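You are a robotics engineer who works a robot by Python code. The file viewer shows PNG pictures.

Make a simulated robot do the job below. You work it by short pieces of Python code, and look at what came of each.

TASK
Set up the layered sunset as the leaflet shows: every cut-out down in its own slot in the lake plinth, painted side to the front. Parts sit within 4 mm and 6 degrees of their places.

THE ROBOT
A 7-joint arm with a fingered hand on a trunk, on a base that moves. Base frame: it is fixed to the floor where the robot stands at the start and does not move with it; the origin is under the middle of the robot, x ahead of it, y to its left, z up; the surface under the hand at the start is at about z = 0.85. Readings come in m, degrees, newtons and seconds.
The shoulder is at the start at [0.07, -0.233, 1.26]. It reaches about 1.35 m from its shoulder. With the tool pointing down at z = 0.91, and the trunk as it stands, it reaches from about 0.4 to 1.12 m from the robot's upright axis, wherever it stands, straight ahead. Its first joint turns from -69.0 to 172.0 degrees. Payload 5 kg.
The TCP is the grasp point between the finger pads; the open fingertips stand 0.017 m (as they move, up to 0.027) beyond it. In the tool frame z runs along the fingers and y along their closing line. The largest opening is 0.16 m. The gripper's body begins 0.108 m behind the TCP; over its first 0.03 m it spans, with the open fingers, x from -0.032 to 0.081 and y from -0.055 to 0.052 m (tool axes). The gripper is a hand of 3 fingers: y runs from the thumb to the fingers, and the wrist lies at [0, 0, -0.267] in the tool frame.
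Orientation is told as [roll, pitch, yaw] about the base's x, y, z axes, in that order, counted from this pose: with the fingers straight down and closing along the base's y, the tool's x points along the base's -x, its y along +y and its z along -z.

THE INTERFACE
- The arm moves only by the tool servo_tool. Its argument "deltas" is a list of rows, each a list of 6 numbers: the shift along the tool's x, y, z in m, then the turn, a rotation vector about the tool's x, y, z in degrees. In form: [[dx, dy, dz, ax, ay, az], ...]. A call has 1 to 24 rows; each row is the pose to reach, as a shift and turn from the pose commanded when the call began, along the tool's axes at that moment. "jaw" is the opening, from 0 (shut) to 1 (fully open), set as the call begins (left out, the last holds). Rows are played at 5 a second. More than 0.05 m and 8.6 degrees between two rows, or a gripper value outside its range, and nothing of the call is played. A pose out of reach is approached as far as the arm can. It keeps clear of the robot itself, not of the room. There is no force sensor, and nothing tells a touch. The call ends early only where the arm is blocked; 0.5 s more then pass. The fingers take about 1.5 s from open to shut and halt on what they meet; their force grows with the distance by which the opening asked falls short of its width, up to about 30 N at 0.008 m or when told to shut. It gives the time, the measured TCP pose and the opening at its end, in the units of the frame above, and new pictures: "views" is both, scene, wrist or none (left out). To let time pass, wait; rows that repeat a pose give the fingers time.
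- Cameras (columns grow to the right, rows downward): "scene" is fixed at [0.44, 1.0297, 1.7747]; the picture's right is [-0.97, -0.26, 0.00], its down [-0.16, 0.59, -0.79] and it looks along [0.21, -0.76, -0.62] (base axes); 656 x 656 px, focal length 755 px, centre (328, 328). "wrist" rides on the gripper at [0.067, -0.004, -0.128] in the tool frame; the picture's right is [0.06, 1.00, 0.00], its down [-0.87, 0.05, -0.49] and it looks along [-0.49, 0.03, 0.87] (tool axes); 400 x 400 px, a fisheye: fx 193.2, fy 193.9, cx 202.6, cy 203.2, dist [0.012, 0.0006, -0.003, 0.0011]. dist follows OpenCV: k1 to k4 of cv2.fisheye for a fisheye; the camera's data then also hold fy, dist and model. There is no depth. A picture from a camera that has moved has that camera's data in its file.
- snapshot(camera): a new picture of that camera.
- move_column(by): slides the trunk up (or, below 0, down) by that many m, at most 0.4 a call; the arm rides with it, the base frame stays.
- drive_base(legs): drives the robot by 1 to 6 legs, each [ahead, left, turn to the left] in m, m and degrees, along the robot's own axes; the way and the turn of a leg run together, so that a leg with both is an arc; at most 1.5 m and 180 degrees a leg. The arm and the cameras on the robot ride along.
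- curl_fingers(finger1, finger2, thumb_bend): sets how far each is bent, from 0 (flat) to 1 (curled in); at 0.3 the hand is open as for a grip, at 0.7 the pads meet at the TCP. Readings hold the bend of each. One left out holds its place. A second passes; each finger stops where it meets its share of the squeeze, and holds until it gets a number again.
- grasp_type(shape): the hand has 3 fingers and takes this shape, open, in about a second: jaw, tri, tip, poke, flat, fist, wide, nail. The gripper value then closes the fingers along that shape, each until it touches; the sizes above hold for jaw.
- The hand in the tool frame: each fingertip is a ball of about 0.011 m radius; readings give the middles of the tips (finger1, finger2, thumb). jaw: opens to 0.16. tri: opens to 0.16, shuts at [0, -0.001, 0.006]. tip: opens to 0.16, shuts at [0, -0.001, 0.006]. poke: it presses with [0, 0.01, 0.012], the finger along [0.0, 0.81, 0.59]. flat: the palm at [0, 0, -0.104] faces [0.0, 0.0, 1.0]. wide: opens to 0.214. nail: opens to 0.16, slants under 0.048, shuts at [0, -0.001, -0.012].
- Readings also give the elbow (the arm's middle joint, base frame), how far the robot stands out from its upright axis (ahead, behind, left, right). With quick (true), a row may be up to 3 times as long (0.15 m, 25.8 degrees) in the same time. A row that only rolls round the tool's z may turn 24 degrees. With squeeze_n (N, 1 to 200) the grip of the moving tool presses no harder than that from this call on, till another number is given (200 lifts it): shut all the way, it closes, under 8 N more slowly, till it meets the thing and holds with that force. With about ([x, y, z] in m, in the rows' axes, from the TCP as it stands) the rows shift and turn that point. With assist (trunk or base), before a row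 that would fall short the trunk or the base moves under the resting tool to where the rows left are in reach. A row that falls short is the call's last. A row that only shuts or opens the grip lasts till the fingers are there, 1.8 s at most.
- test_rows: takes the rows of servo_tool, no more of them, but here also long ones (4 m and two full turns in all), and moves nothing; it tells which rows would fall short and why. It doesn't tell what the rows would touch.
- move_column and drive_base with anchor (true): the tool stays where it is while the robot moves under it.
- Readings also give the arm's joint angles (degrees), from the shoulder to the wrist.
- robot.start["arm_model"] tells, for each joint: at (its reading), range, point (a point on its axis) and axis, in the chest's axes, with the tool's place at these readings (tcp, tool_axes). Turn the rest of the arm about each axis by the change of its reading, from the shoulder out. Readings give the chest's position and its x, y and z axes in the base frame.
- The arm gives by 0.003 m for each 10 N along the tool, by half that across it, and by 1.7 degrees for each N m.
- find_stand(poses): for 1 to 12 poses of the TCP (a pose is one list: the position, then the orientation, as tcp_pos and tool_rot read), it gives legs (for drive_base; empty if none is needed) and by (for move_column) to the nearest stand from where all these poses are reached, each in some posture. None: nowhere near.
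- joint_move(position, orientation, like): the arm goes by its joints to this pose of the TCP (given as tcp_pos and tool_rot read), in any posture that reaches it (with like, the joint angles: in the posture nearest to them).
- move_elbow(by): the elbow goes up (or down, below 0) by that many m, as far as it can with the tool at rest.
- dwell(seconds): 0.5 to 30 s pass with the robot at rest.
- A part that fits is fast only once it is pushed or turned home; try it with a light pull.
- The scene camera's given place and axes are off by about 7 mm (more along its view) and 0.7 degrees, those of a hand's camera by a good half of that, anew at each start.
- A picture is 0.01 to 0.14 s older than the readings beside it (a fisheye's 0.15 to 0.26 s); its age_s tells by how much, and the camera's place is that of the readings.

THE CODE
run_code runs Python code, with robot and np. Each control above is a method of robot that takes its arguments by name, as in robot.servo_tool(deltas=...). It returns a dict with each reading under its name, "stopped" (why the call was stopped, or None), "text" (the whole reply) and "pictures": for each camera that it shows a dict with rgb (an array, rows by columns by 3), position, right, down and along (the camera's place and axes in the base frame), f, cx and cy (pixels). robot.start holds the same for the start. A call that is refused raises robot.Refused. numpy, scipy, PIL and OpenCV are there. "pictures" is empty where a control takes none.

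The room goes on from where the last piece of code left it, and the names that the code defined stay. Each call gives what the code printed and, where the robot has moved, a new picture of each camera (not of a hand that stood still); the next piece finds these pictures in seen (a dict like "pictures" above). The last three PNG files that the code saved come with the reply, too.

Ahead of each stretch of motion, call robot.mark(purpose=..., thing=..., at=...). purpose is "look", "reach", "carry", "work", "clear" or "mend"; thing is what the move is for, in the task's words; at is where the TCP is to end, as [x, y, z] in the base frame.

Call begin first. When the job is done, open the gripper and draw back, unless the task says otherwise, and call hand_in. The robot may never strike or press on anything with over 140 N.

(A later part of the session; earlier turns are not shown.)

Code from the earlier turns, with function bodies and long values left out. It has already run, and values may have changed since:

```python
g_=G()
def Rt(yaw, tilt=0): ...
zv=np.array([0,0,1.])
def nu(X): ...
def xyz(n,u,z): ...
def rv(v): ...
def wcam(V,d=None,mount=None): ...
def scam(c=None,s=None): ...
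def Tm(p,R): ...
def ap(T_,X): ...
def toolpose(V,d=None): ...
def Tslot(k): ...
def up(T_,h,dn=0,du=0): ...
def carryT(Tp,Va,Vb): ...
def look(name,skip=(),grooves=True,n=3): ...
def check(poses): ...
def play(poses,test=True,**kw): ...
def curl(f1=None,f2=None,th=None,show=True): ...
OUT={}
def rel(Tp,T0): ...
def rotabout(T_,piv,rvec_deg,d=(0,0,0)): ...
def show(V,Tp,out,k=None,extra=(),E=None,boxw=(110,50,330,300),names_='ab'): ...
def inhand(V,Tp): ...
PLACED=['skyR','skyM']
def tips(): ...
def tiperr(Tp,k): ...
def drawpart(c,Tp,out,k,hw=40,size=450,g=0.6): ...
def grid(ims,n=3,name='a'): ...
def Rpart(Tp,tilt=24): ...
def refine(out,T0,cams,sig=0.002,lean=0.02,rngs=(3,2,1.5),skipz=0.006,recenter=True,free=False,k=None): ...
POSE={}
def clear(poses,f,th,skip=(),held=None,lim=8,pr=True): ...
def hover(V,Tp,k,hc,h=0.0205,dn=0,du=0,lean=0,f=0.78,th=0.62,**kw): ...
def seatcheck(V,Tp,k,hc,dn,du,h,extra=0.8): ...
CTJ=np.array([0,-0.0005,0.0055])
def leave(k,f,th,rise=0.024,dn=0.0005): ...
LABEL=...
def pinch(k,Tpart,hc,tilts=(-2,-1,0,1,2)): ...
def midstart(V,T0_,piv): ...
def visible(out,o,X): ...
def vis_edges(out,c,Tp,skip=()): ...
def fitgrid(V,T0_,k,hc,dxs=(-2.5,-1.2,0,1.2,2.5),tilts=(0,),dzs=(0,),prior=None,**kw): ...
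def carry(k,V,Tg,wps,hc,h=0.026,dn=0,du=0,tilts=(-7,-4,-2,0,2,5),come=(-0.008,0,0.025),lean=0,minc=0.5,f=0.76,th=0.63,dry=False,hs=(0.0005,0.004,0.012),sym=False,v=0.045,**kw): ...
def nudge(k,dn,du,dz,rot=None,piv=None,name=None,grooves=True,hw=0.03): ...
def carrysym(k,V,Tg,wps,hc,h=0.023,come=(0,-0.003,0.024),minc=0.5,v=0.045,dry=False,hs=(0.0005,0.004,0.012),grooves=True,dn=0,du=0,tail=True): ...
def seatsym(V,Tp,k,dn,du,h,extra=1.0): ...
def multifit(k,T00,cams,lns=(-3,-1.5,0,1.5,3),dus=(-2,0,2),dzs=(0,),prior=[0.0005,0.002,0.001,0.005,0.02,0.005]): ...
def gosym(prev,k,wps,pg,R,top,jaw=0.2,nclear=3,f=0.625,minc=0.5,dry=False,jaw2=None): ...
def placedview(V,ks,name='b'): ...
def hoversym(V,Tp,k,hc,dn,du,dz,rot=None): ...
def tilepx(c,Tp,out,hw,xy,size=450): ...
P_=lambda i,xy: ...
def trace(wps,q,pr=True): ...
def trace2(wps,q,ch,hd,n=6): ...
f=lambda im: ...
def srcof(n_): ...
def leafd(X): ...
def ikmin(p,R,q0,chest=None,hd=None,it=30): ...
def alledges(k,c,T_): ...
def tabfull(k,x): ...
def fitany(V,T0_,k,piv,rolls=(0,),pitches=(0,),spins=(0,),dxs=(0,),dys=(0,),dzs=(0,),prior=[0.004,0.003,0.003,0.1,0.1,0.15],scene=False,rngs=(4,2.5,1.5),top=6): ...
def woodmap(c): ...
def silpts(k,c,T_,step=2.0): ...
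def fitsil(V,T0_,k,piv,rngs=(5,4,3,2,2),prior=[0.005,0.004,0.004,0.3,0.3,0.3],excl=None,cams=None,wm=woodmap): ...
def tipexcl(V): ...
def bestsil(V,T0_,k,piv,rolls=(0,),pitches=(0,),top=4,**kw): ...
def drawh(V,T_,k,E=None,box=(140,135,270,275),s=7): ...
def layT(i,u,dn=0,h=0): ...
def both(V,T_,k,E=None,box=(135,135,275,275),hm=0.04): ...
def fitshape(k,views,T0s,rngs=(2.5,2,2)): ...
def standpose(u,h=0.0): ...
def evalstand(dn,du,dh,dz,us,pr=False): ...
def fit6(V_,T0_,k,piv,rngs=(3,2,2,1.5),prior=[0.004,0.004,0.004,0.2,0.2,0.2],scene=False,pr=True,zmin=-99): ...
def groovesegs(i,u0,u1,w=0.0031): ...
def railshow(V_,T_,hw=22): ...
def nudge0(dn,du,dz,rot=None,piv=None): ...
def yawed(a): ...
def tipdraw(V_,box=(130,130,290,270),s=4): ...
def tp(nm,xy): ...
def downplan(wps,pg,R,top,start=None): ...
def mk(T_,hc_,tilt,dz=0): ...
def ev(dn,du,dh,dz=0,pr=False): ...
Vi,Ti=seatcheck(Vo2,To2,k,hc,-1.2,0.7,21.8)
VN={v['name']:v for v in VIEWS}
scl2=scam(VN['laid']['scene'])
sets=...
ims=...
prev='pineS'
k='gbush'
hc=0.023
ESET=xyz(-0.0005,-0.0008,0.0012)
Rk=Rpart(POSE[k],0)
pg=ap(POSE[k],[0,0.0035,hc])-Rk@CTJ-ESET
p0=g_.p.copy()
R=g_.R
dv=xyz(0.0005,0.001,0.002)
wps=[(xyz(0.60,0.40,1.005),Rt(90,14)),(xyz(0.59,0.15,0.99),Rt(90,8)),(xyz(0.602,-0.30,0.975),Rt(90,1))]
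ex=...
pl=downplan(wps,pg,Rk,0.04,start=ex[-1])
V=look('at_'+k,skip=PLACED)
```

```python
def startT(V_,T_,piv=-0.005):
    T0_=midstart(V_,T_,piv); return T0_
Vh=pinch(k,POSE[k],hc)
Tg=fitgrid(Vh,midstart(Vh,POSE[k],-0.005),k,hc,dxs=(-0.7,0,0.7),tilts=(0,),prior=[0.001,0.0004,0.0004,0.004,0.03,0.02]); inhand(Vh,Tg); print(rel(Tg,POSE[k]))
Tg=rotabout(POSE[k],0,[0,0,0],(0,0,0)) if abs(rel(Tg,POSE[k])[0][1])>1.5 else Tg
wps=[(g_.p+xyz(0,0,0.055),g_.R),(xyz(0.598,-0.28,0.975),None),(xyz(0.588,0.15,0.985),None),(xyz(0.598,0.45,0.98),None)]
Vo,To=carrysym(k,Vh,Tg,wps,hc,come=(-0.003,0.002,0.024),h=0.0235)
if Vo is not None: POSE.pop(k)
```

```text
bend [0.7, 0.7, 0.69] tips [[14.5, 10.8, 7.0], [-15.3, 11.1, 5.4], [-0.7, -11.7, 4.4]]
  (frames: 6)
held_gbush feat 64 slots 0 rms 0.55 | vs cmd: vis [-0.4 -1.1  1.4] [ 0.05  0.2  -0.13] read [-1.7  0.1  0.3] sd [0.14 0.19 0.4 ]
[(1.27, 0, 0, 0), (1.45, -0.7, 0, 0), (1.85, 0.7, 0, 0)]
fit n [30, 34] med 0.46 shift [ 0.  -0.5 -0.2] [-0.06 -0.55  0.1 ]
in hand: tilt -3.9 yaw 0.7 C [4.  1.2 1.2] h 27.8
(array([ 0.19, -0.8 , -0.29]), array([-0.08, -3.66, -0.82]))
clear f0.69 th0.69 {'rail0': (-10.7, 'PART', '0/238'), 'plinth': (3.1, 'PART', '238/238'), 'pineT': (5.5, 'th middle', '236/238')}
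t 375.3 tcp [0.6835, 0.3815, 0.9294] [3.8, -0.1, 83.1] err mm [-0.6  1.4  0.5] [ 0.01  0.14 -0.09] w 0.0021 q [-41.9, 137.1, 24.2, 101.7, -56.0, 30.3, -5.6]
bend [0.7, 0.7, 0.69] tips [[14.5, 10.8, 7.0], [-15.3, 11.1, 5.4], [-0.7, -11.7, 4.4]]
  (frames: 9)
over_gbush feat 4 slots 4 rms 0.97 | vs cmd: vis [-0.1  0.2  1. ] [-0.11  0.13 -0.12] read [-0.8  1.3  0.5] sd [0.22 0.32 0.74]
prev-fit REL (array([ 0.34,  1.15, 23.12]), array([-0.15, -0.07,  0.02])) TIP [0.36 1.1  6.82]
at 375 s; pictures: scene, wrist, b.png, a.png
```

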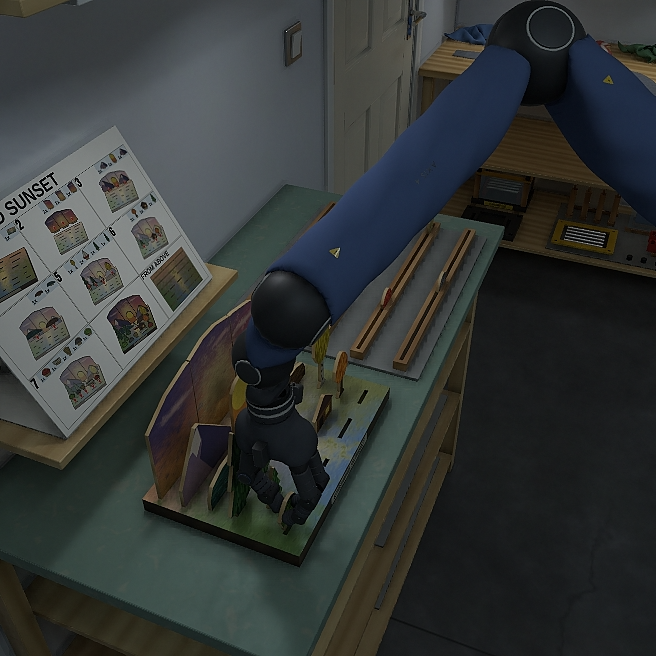

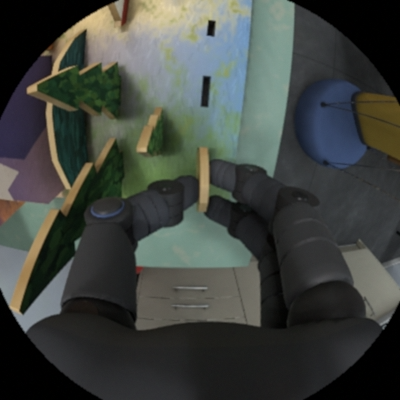

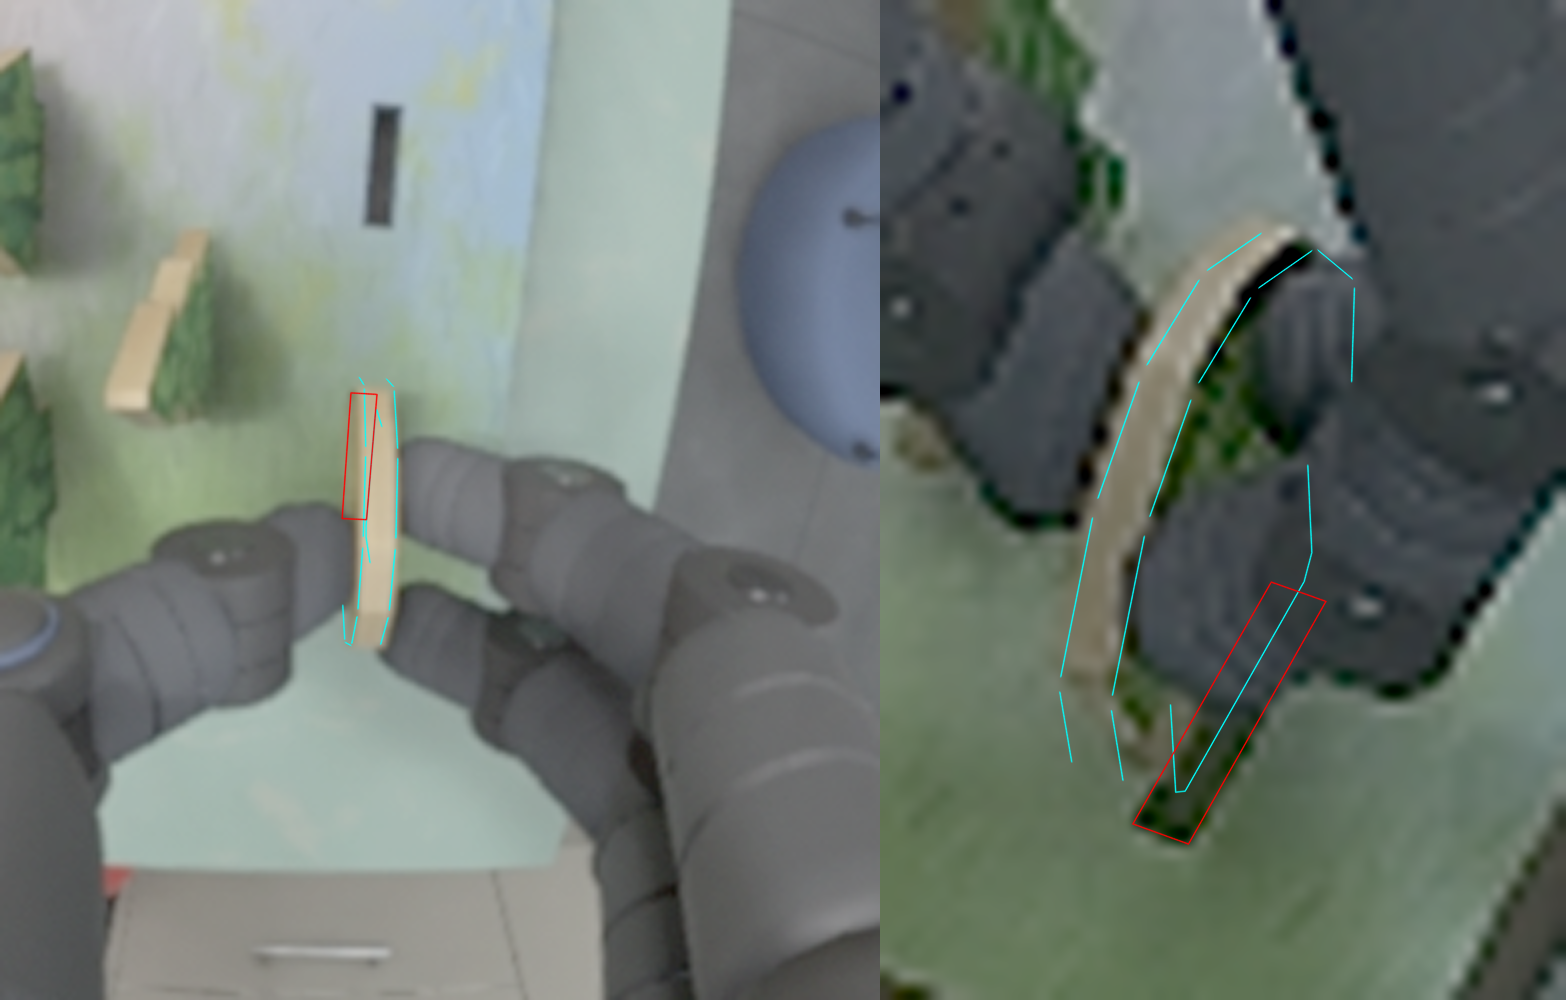

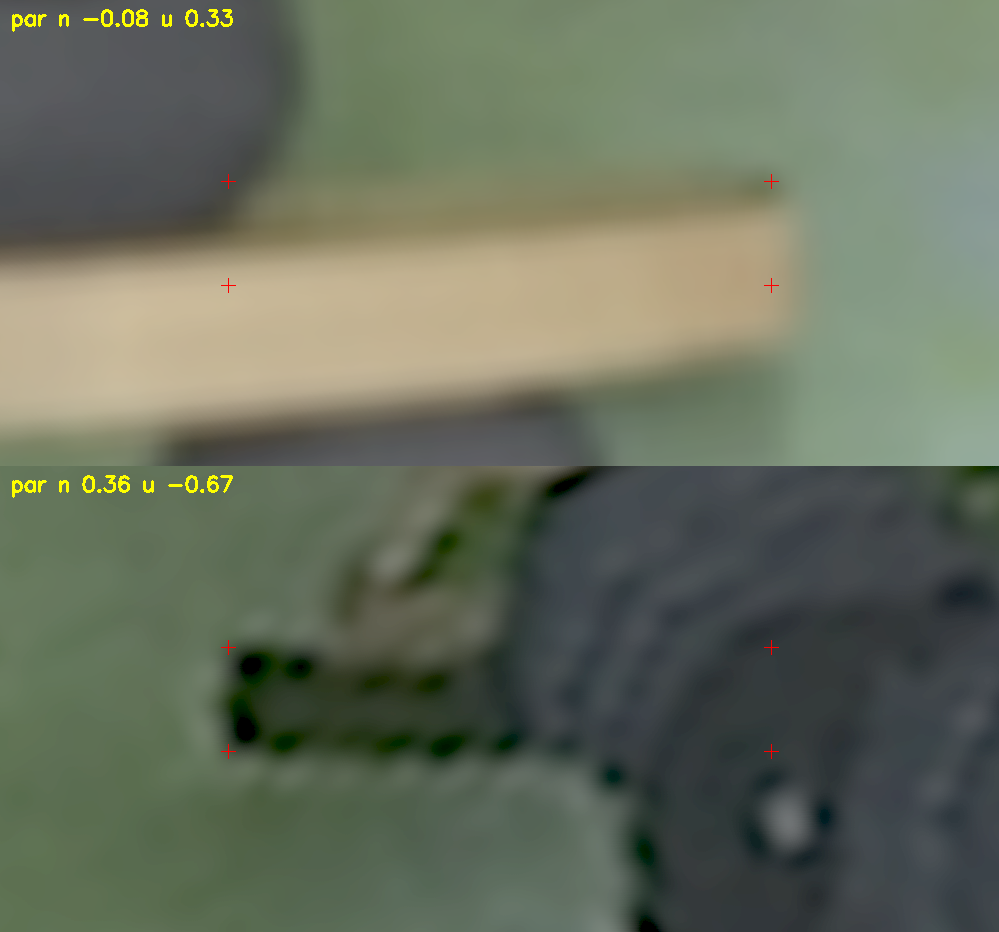

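```python
Vo2,To2=hoversym(Vo,To,k,hc,-0.9,-0.4,-4.3)
```

```text
t 376.2 tcp [0.6829, 0.3797, 0.925] [3.8, -0.1, 83.1] err mm [-0.3 -0.1  0.4] [ 0.01  0.14 -0.09] w 0.0021 q [-42.3, 137.0, 24.2, 102.0, -55.7, 29.9, -5.3]
  (frames: 12)
hover_gbush feat 3 slots 3 rms 0.87 | vs cmd: vis [0.2 0.4 1.6] [-0.13  0.15 -0.14] read [-0.2 -0.2  0.4] sd [0.3  0.49 1.05]
bend [0.7, 0.7, 0.69] tips [[14.5, 10.8, 7.0], [-15.3, 11.1, 5.4], [-0.7, -11.7, 4.4]]
prev (array([-0.28,  0.95, 19.46]), array([-0.18, -0.04, -0.01])) [-0.26  0.9   3.16]
fit n [22, 31] med 0.82 shift [-0.7  0.2 -0.9] [0.12 1.51 0.2 ]
(array([-1.63,  1.24, 18.53]), array([-0.05,  1.46,  0.19])) [-2.05  1.22  2.23]
at 376 s; pictures: scene, wrist, a.png, b.png
```

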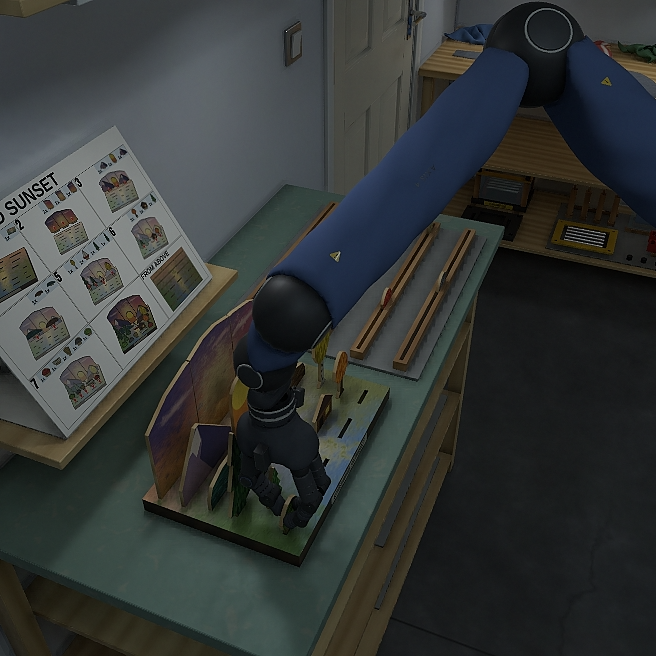

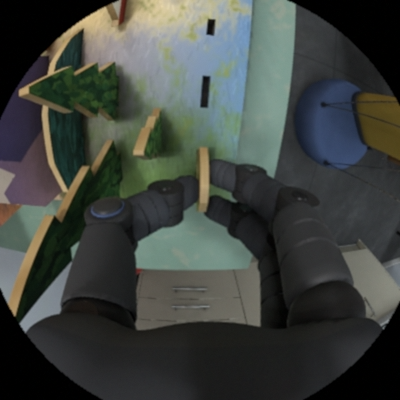

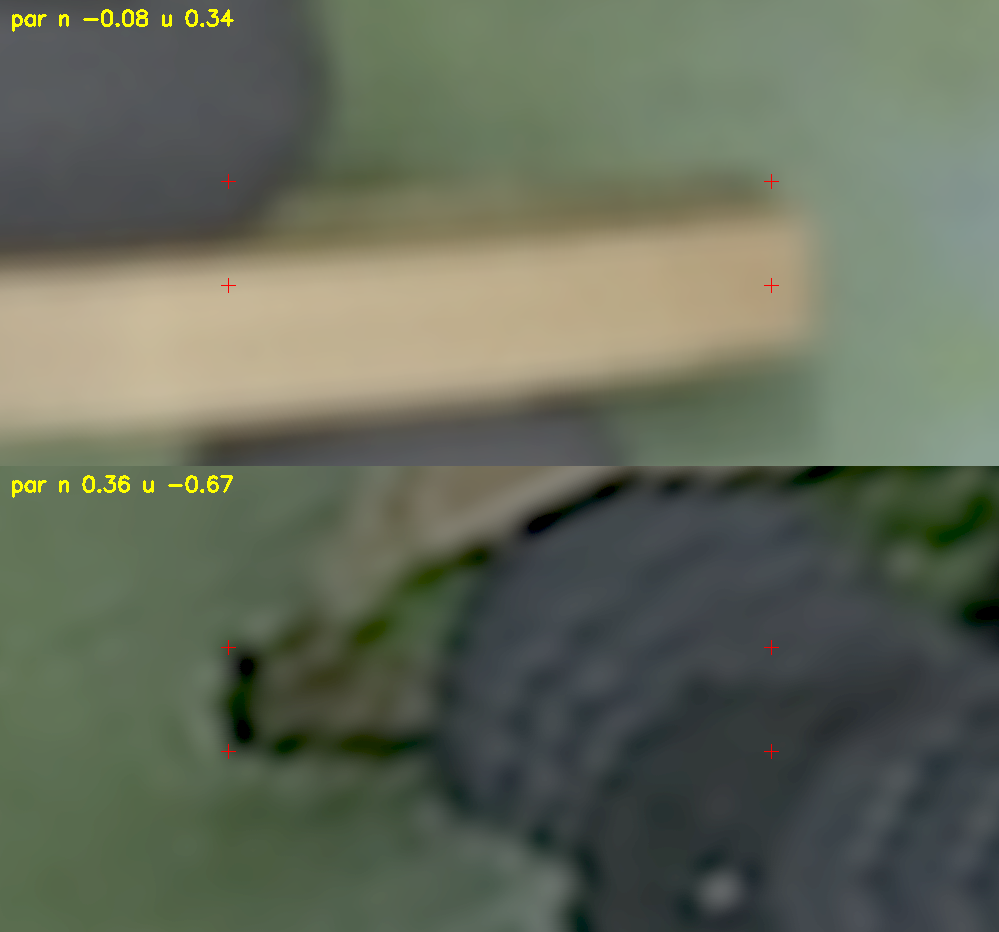

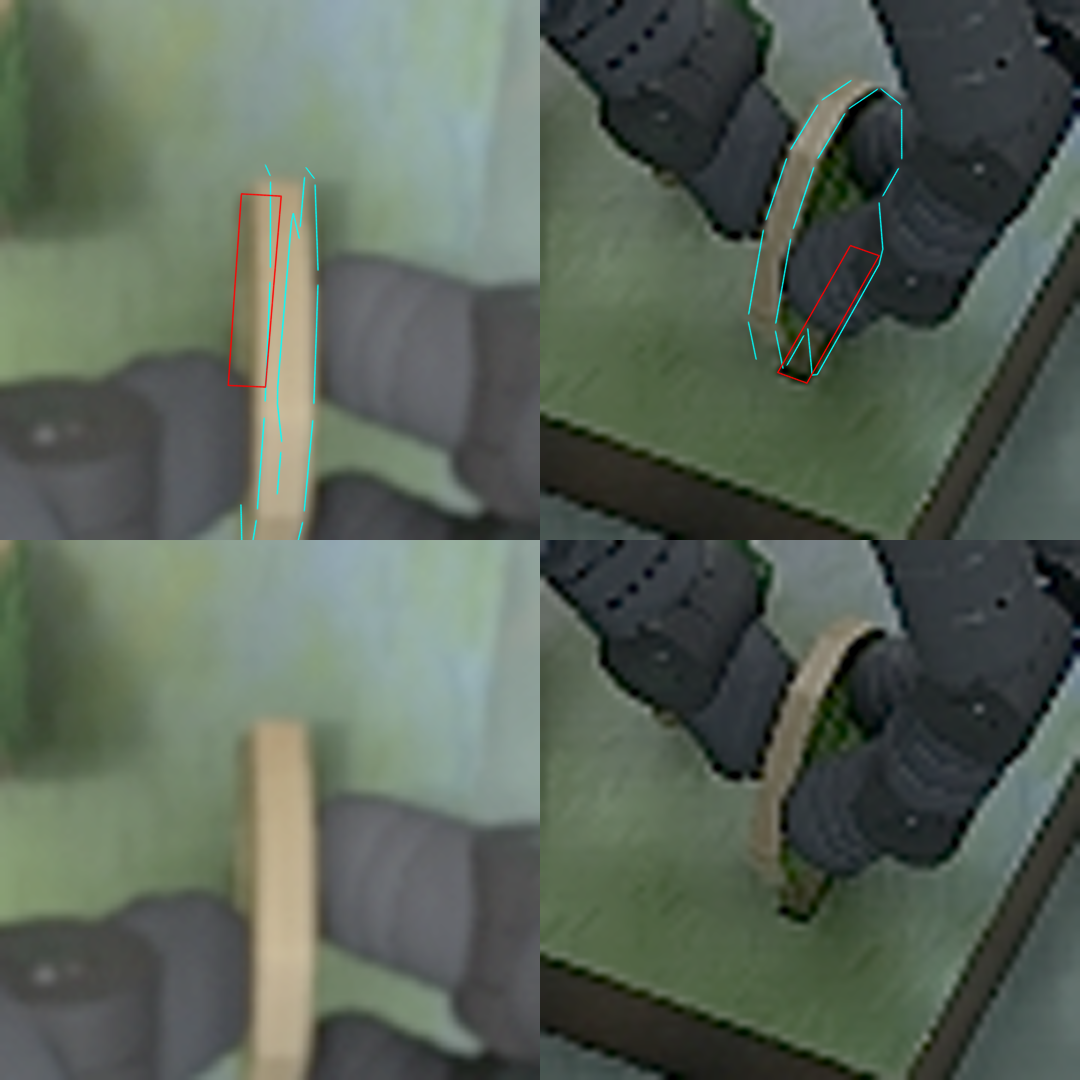

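```python
Tprev=carryT(To,Vo,Vo2)
Vi,Ti=seatsym(Vo2,Tprev,k,0.0,-0.8,19.3)
```

```text
t 378.0 tcp [0.6813, 0.3802, 0.905] [3.8, -0.2, 83.1] err mm [-1.8  1.2  0.7] [ 0.11  0.13 -0.09] w 0.0021 q [-43.7, 136.7, 24.1, 102.1, -54.6, 28.5, -4.9]
  (frames: 12)
in_gbush feat 2 slots 2 rms 1.03 | vs cmd: vis [-0.1  0.5  2.1] [-0.08  0.12 -0.16] read [-1.9  0.9  0.7] sd [0.31 0.49 1.49]
bend [0.7, 0.7, 0.69] tips [[14.5, 10.8, 7.0], [-15.3, 11.1, 5.4], [-0.7, -11.7, 4.4]]
carried REL (array([-0.57,  0.28, -0.36]), array([-0.13, -0.08, -0.02]))
at 378 s; pictures: scene, wrist, a.png, b.png
```

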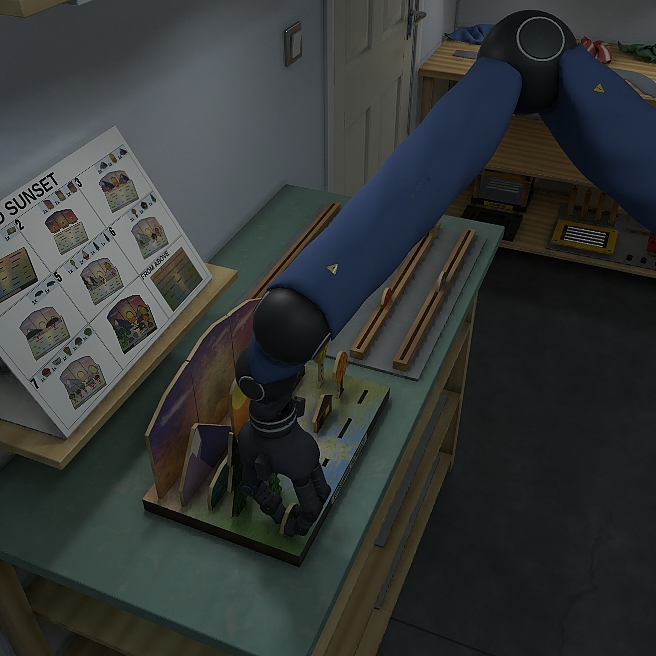

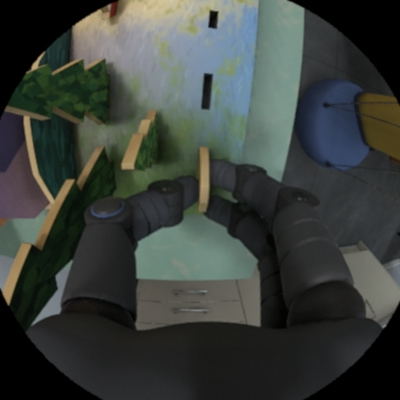

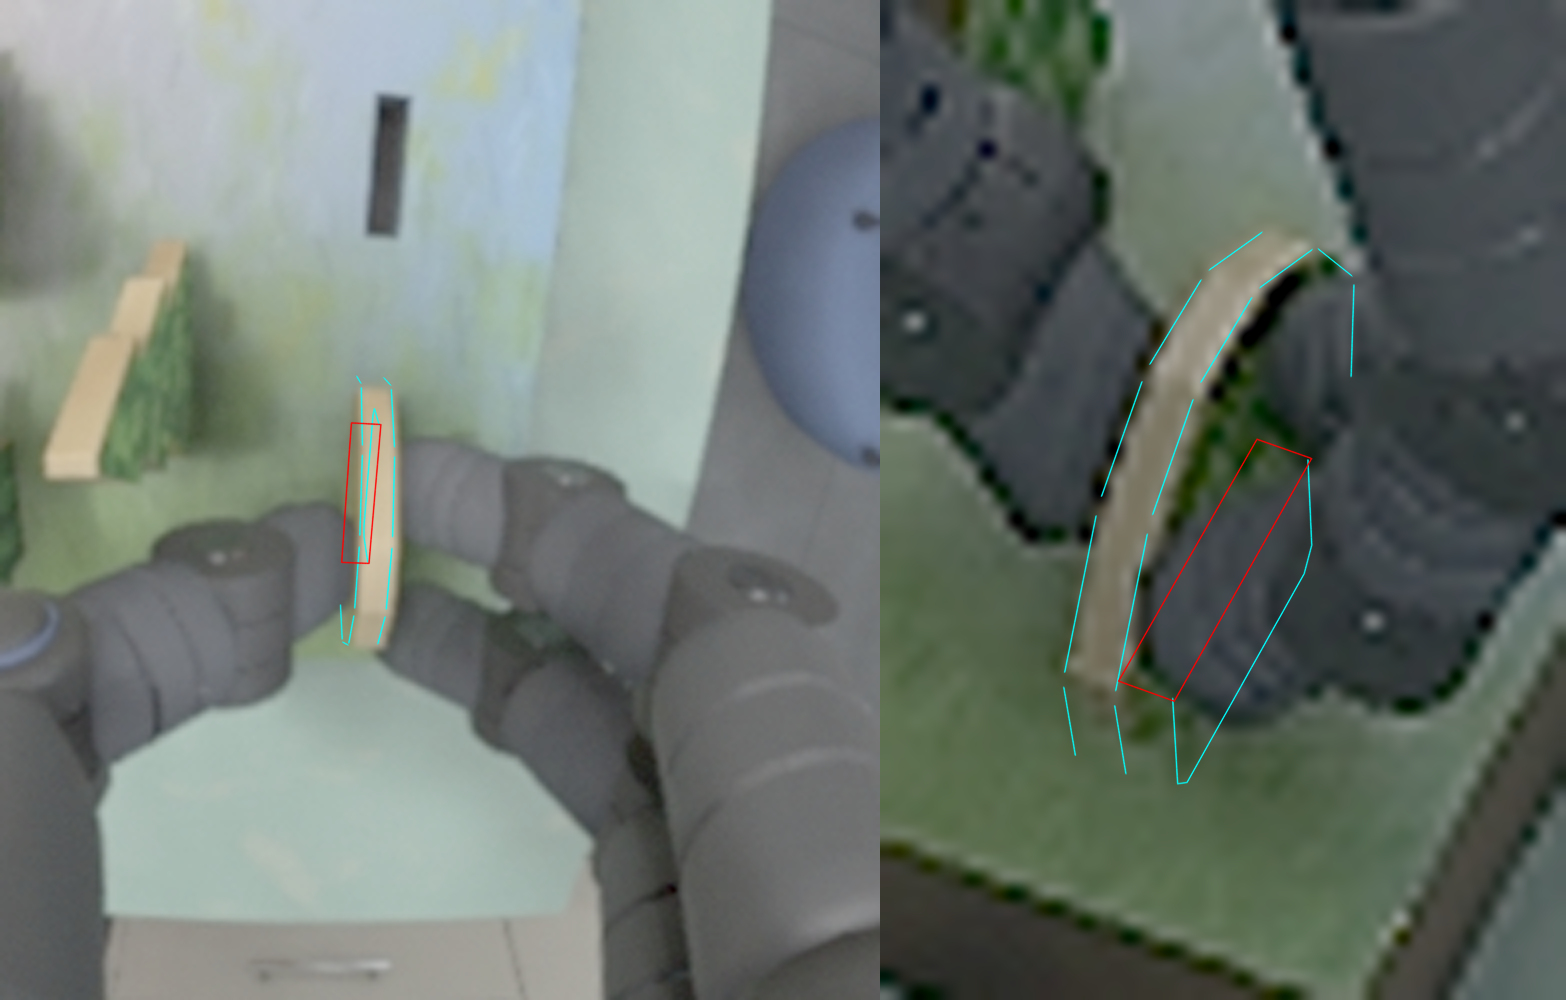

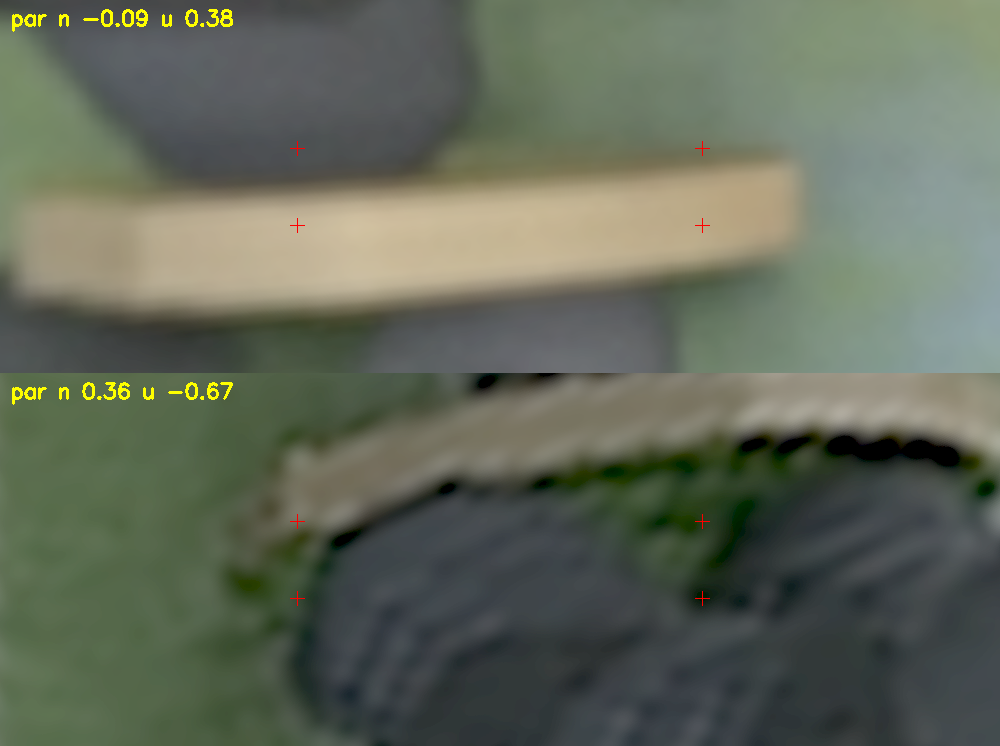

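```python
PLACED.append('gbush'); prev='gbush'; k='rock'; hc=0.019
ESET=xyz(-0.0004,-0.0005,0.0016)
Rk=Rpart(POSE[k],0); pg=ap(POSE[k],[0,-0.0025,hc])-Rk@CTJ-ESET
p0=g_.p.copy(); R=g_.R
wps=[(p0+0.003*zv,R),(p0+xyz(-0.001,0,0.036),Rt(90,0)),(xyz(0.592,0.43,0.98),Rt(90,3)),(xyz(0.586,0.15,0.985),Rt(90,3)),(xyz(0.599,-0.15,0.965),Rk)]
pl=[(p0,R)]+downplan(wps,pg,Rk,0.036)
print(len(pl),check(pl[1::2]+pl[-1:])); c1=clear([(p+xyz(0,0.0005,0.0015),R_) for p,R_ in pl[:5]],0.66,0.66,lim=12); c2=clear(pl[4:],0.635,0.635,lim=14)
print([(nu(p)*1e3).round(0).tolist() for p,_ in pl[:6]])
```

```text
23 (True, 'every row is in reach')
clear f0.66 th0.66 {'plinth': (10.3, 'th distal', '0/37'), 'pineT': (4.0, 'th middle', '0/37'), 'pineS': (9.0, 'th distal', '0/37'), 'gbush': (4.6, 'f1 distal', '0/37')}
clear f0.64 th0.64 {'rail0': (8.5, 'th distal', '175/175'), 'rock': (10.3, 'f1 distal', '175/175')}
[[624.0, 470.0, 904.0], [623.0, 470.0, 922.0], [612.0, 456.0, 954.0], [593.0, 425.0, 978.0], [591.0, 381.0, 981.0], [590.0, 337.0, 982.0]]
at 378 s; pictures: scene, wrist
```

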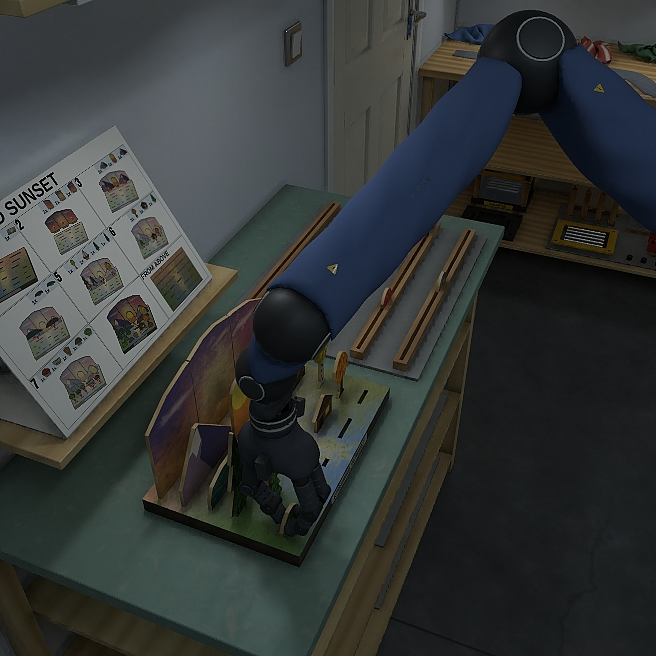

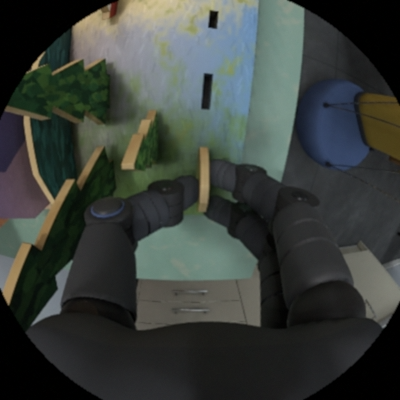

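```python
pl.insert(1,(p0+0.004*zv,R))
robot.mark(purpose='clear',thing=LABEL[prev],at=pl[4][0].tolist()); play(pl[:5],jaw=0.11,quiet=True)
robot.mark(purpose='reach',thing=LABEL[k],at=pg.tolist()); play(pl[5:],jaw=0.17); tips()
V=look('at_'+k,skip=PLACED); print((ap(np.linalg.inv(POSE[k])@Tm(*toolpose(V)),V['tips'])*1e3).round(1))
show(V,POSE[k],OUT[k],k); placedview(V,['gbush','pineS','pineT'])
```

```text
t 384.5 tcp [0.5652, -0.2931, 0.9] [0.4, -0.1, 82.5] err mm [0.3 1.9 2.6] [ 0.1  -0.04 -0.18] w 0.0272 q [23.2, 121.3, -58.3, 91.6, -57.9, 27.6, -64.2]
bend [0.63, 0.63, 0.63] tips [[14.6, 24.1, 5.6], [-14.8, 23.9, 6.1], [-0.1, -25.7, 4.3]]
  (frames: 8)
at_rock feat 84 slots 0 rms 0.38 | vs cmd: vis [-0.   1.   3.3] [ 0.08  0.08 -0.03] read [0.  1.9 2.6] sd [0.17 0.99 0.34]
[[-24.3 -15.6  20.6]
 [-24.   13.8  20.2]
 [ 25.6  -0.9  21.9]]
at 385 s; pictures: scene, wrist, a.png, b.png
```

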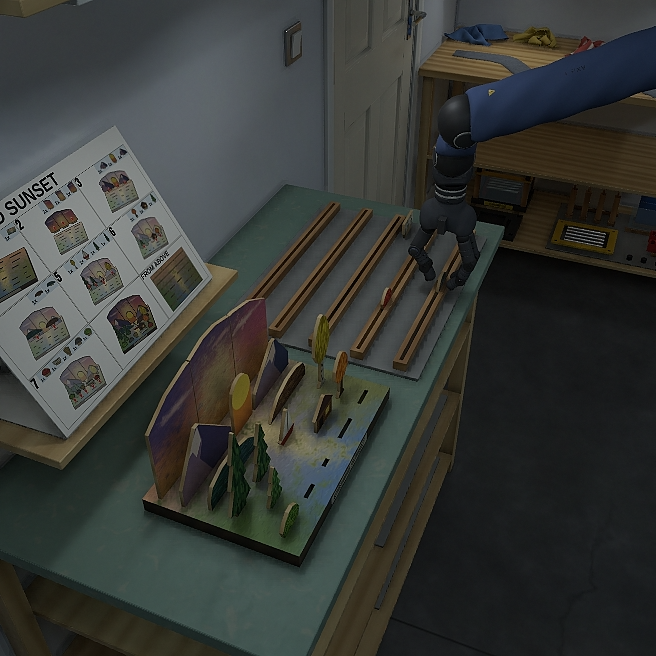

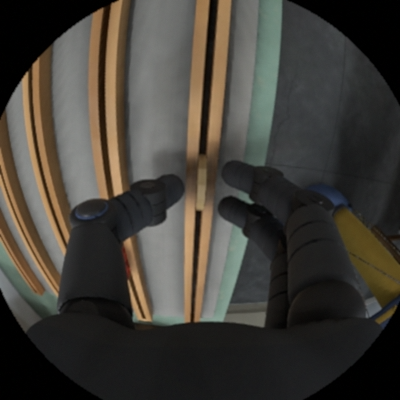

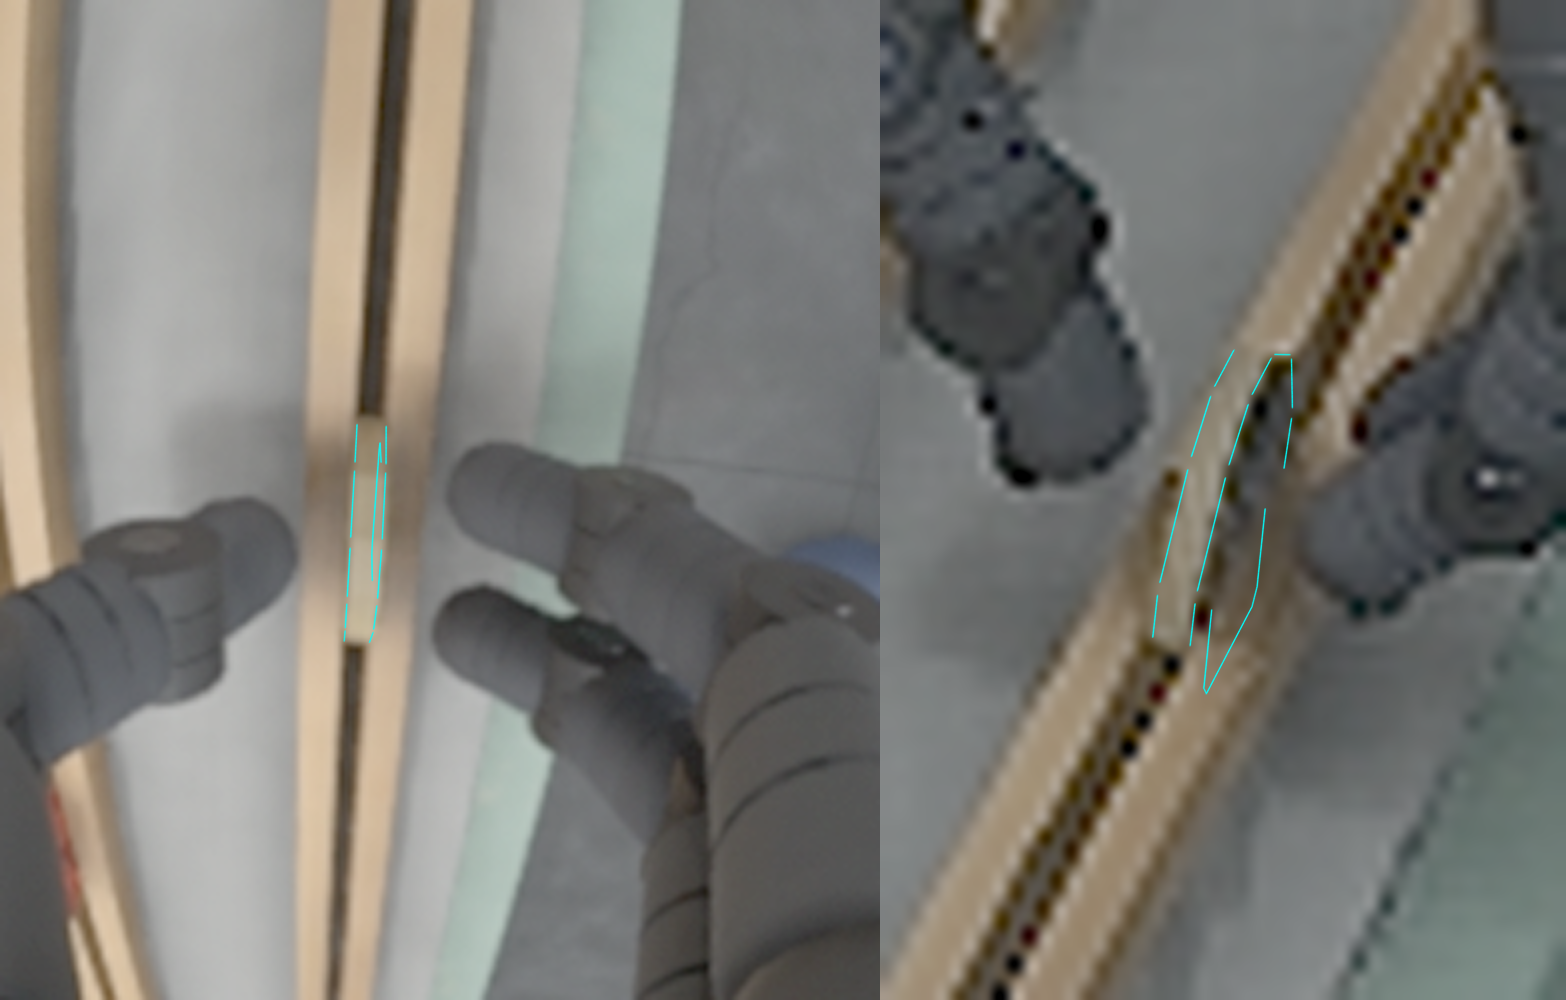

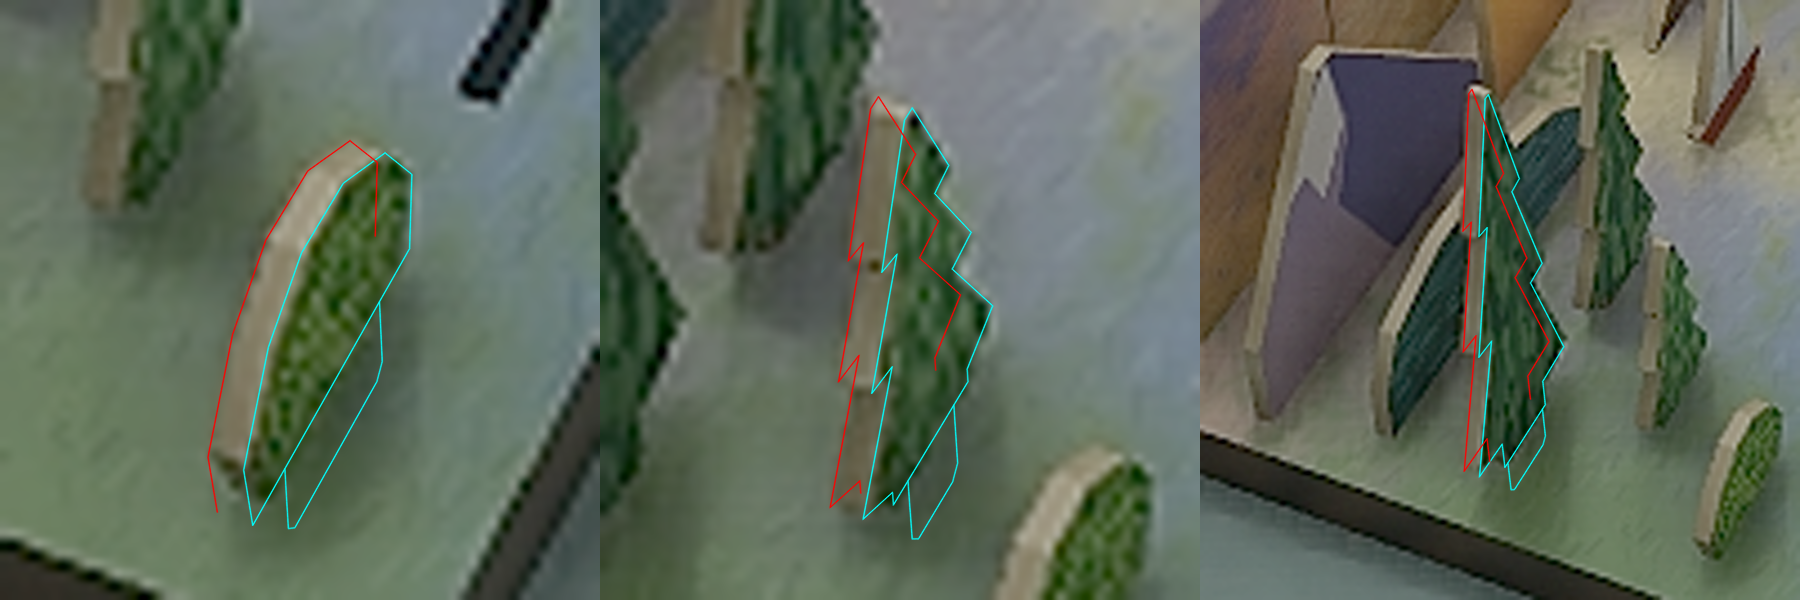

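```python
hc=0.020
Vh=pinch(k,POSE[k],hc)
Tg=fitgrid(Vh,midstart(Vh,POSE[k],-0.005),k,hc,dxs=(-0.7,0,0.7),tilts=(0,),prior=[0.001,0.0004,0.0004,0.004,0.03,0.02]); inhand(Vh,Tg); print(rel(Tg,POSE[k]))
wps=[(g_.p+xyz(0,0,0.05),g_.R),(xyz(0.596,-0.13,0.965),None),(xyz(0.588,0.15,0.98),None),(xyz(0.602,0.385,0.975),None)]
Vo,To=carrysym(k,Vh,Tg,wps,hc,come=(-0.003,-0.001,0.024),h=0.022)
if Vo is not None: POSE.pop(k)
```

```text
bend [0.7, 0.7, 0.69] tips [[15.4, 11.2, 6.3], [-14.6, 12.1, 6.0], [-0.9, -11.2, 3.7]]
held_rock feat 80 slots 0 rms 0.36 | vs cmd: vis [0.2 1.  2.4] [ 0.04  0.02 -0.03] read [0.1 2.  2.6] sd [0.17 0.99 0.32]
[(1.24, 0, 0, 0), (1.69, -0.7, 0, 0), (1.81, 0.7, 0, 0)]
fit n [22, 24] med 0.82 shift [ 0.2 -0.3 -0.1] [-0.03 -1.87  0.46]
in hand: tilt -7.1 yaw -1.4 C [-0.9  0.5  1.2] h 24.0
(array([ 2.6 , -0.11,  0.27]), array([-0.03, -7.05,  1.38]))
clear f0.69 th0.69 {'rail0': (-11.2, 'PART', '0/184'), 'plinth': (0.5, 'PART', '184/184'), 'pineM': (4.1, 'th middle', '182/184')}
t 391.1 tcp [0.672, 0.3054, 0.9245] [7.1, 0.1, 81.1] err mm [-0.7  1.2  1.9] [-0.04  0.06  0.1 ] w 0.003 q [-37.9, 131.9, 19.1, 102.5, -58.3, 32.1, -10.0]
bend [0.7, 0.7, 0.69] tips [[15.4, 11.2, 6.3], [-14.6, 12.1, 6.0], [-0.9, -11.2, 3.7]]
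  (frames: 12)
over_rock feat 3 slots 3 rms 0.69 | vs cmd: vis [0.5 1.4 0.9] [-0.07  0.07  0.04] read [-0.9  1.1  1.9] sd [0.23 0.29 0.84]
prev-fit REL (array([ 0.31,  0.28, 20.52]), array([-0.11,  0.05,  0.07])) TIP [0.29 0.25 4.22]
at 391 s; pictures: scene, wrist, b.png, a.png
```

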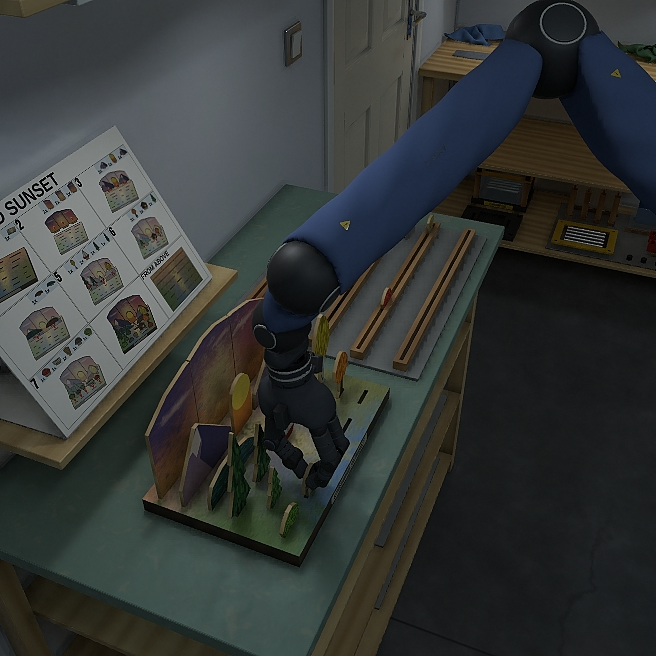

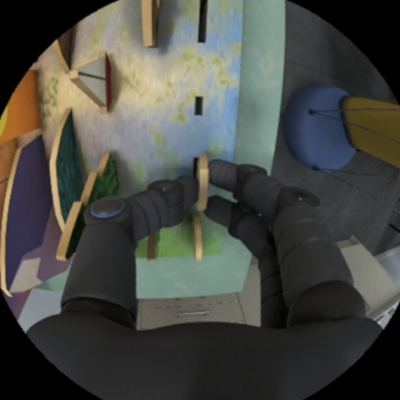

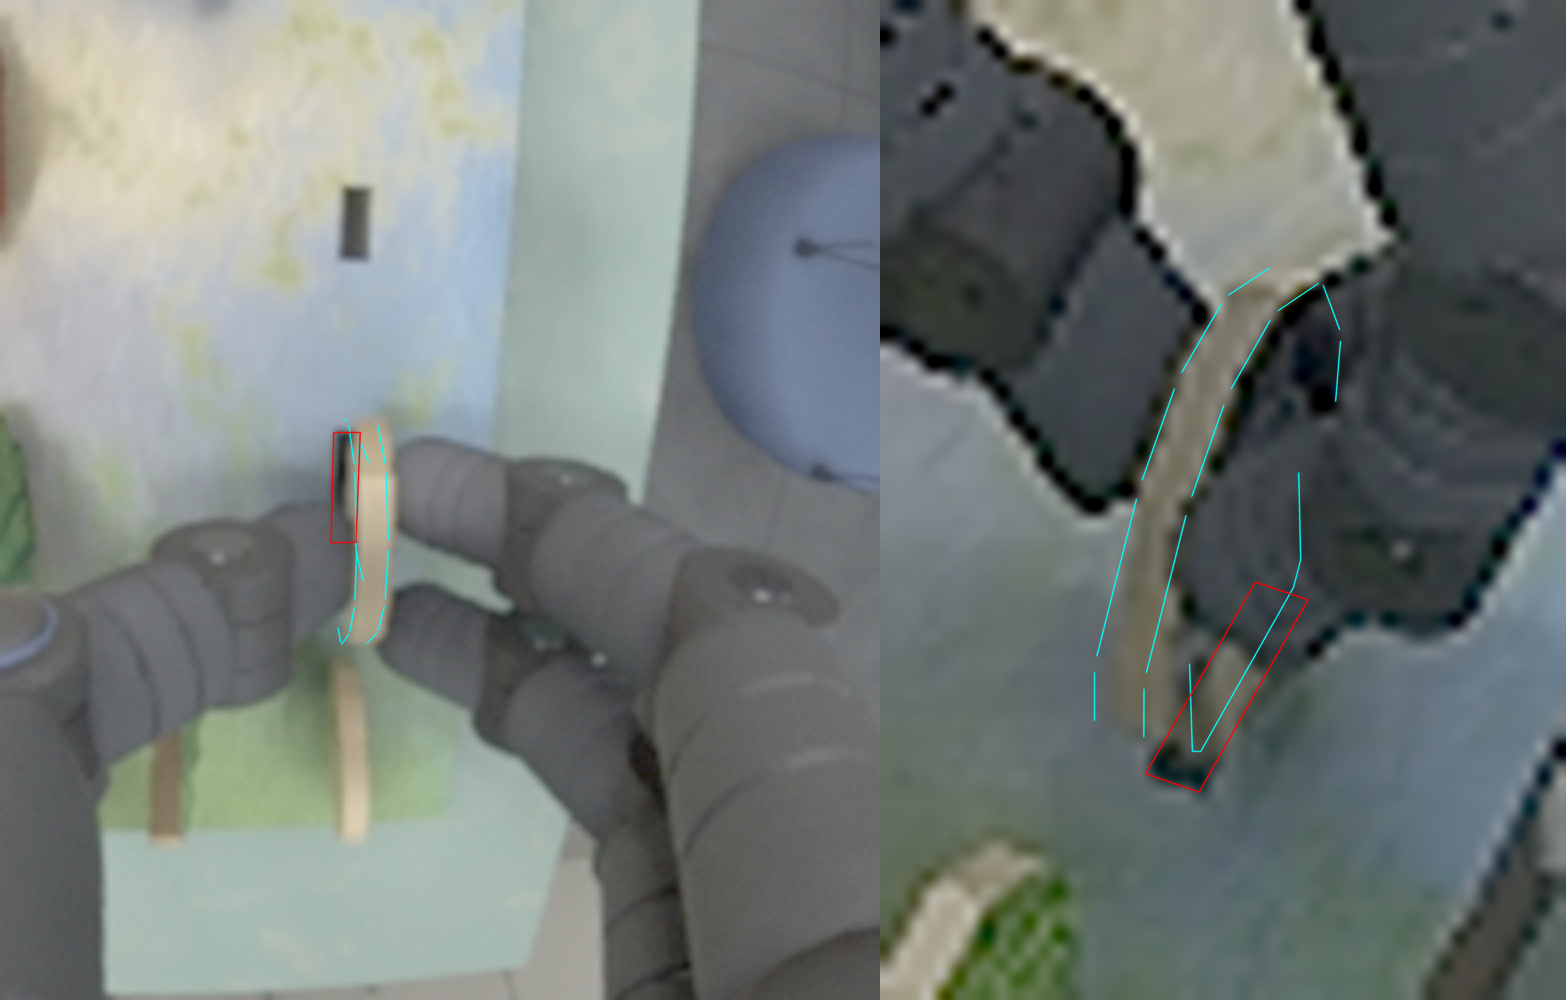

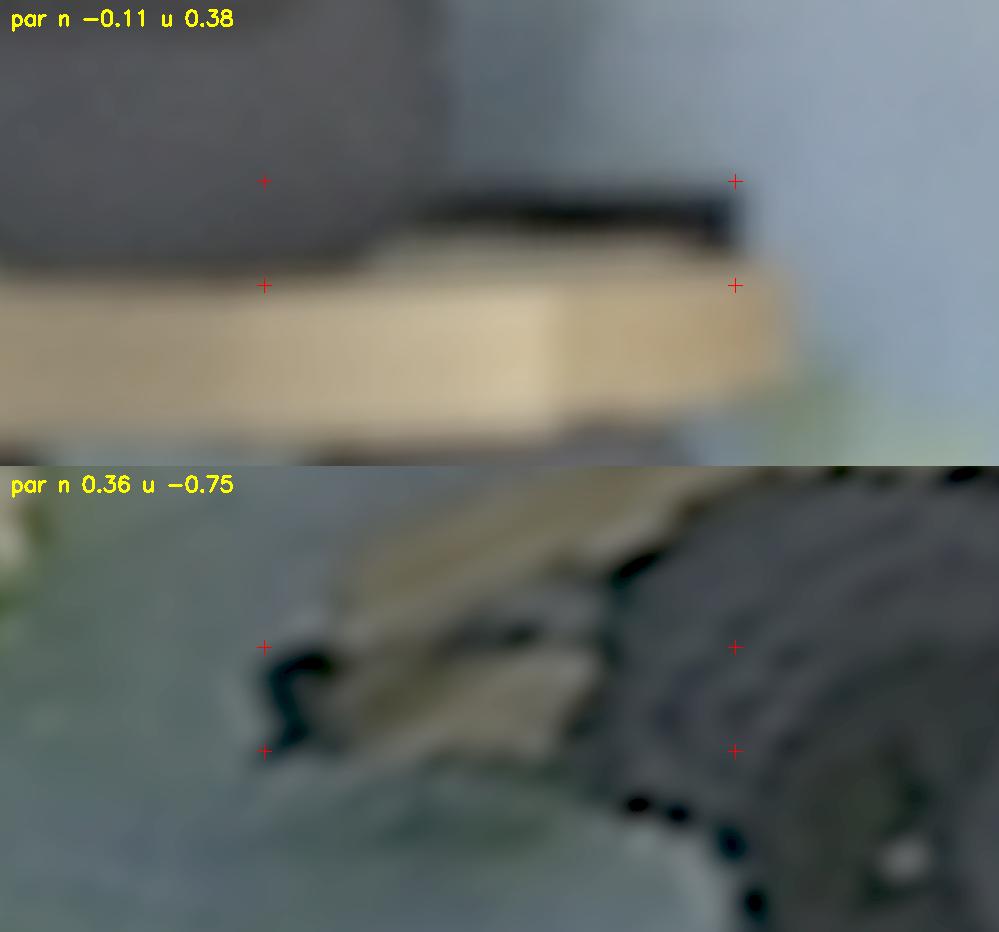

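```python
T1b=up(Tslot(k),0.0205,-0.0015,0.001)@Tm([0,0,0],rv(np.radians([0,3.2,-1.8]))); print(tiperr(T1b,k))
Vo2,To2=hoversym(Vo,T1b,k,hc,2.3,-0.9,-1.0,rot=(0,-3.2,1.8))
```

```text
[-2.4   1.02  4.23]
t 392.2 tcp [0.6729, 0.3068, 0.9226] [4.1, 0.0, 82.7] err mm [0.2 3.5 0.9] [ 0.08  0.24 -0.1 ] w 0.003 q [-36.9, 131.6, 18.7, 104.6, -57.6, 28.4, -10.2]
  (frames: 12)
hover_rock feat 3 slots 3 rms 0.53 | vs cmd: vis [0.9 1.2 1.4] [-0.04  0.25 -0.15] read [-0.3  3.4  0.9] sd [0.21 0.24 0.76]
bend [0.7, 0.7, 0.69] tips [[15.4, 11.2, 6.3], [-14.6, 12.1, 6.0], [-0.9, -11.2, 3.7]]
prev (array([ 0.23, -0.04, 20.02]), array([ 0.01,  0.19, -0.19])) [ 0.18 -0.04  3.72]
fit n [8, 10] med 0.53 shift [0.2 0.5 0.8] [ 0.02 -1.07  0.66]
(array([ 0.77,  0.51, 20.81]), array([ 0.03, -0.89,  0.47])) [1.03 0.52 4.51]
at 392 s; pictures: scene, wrist, a.png, b.png
```

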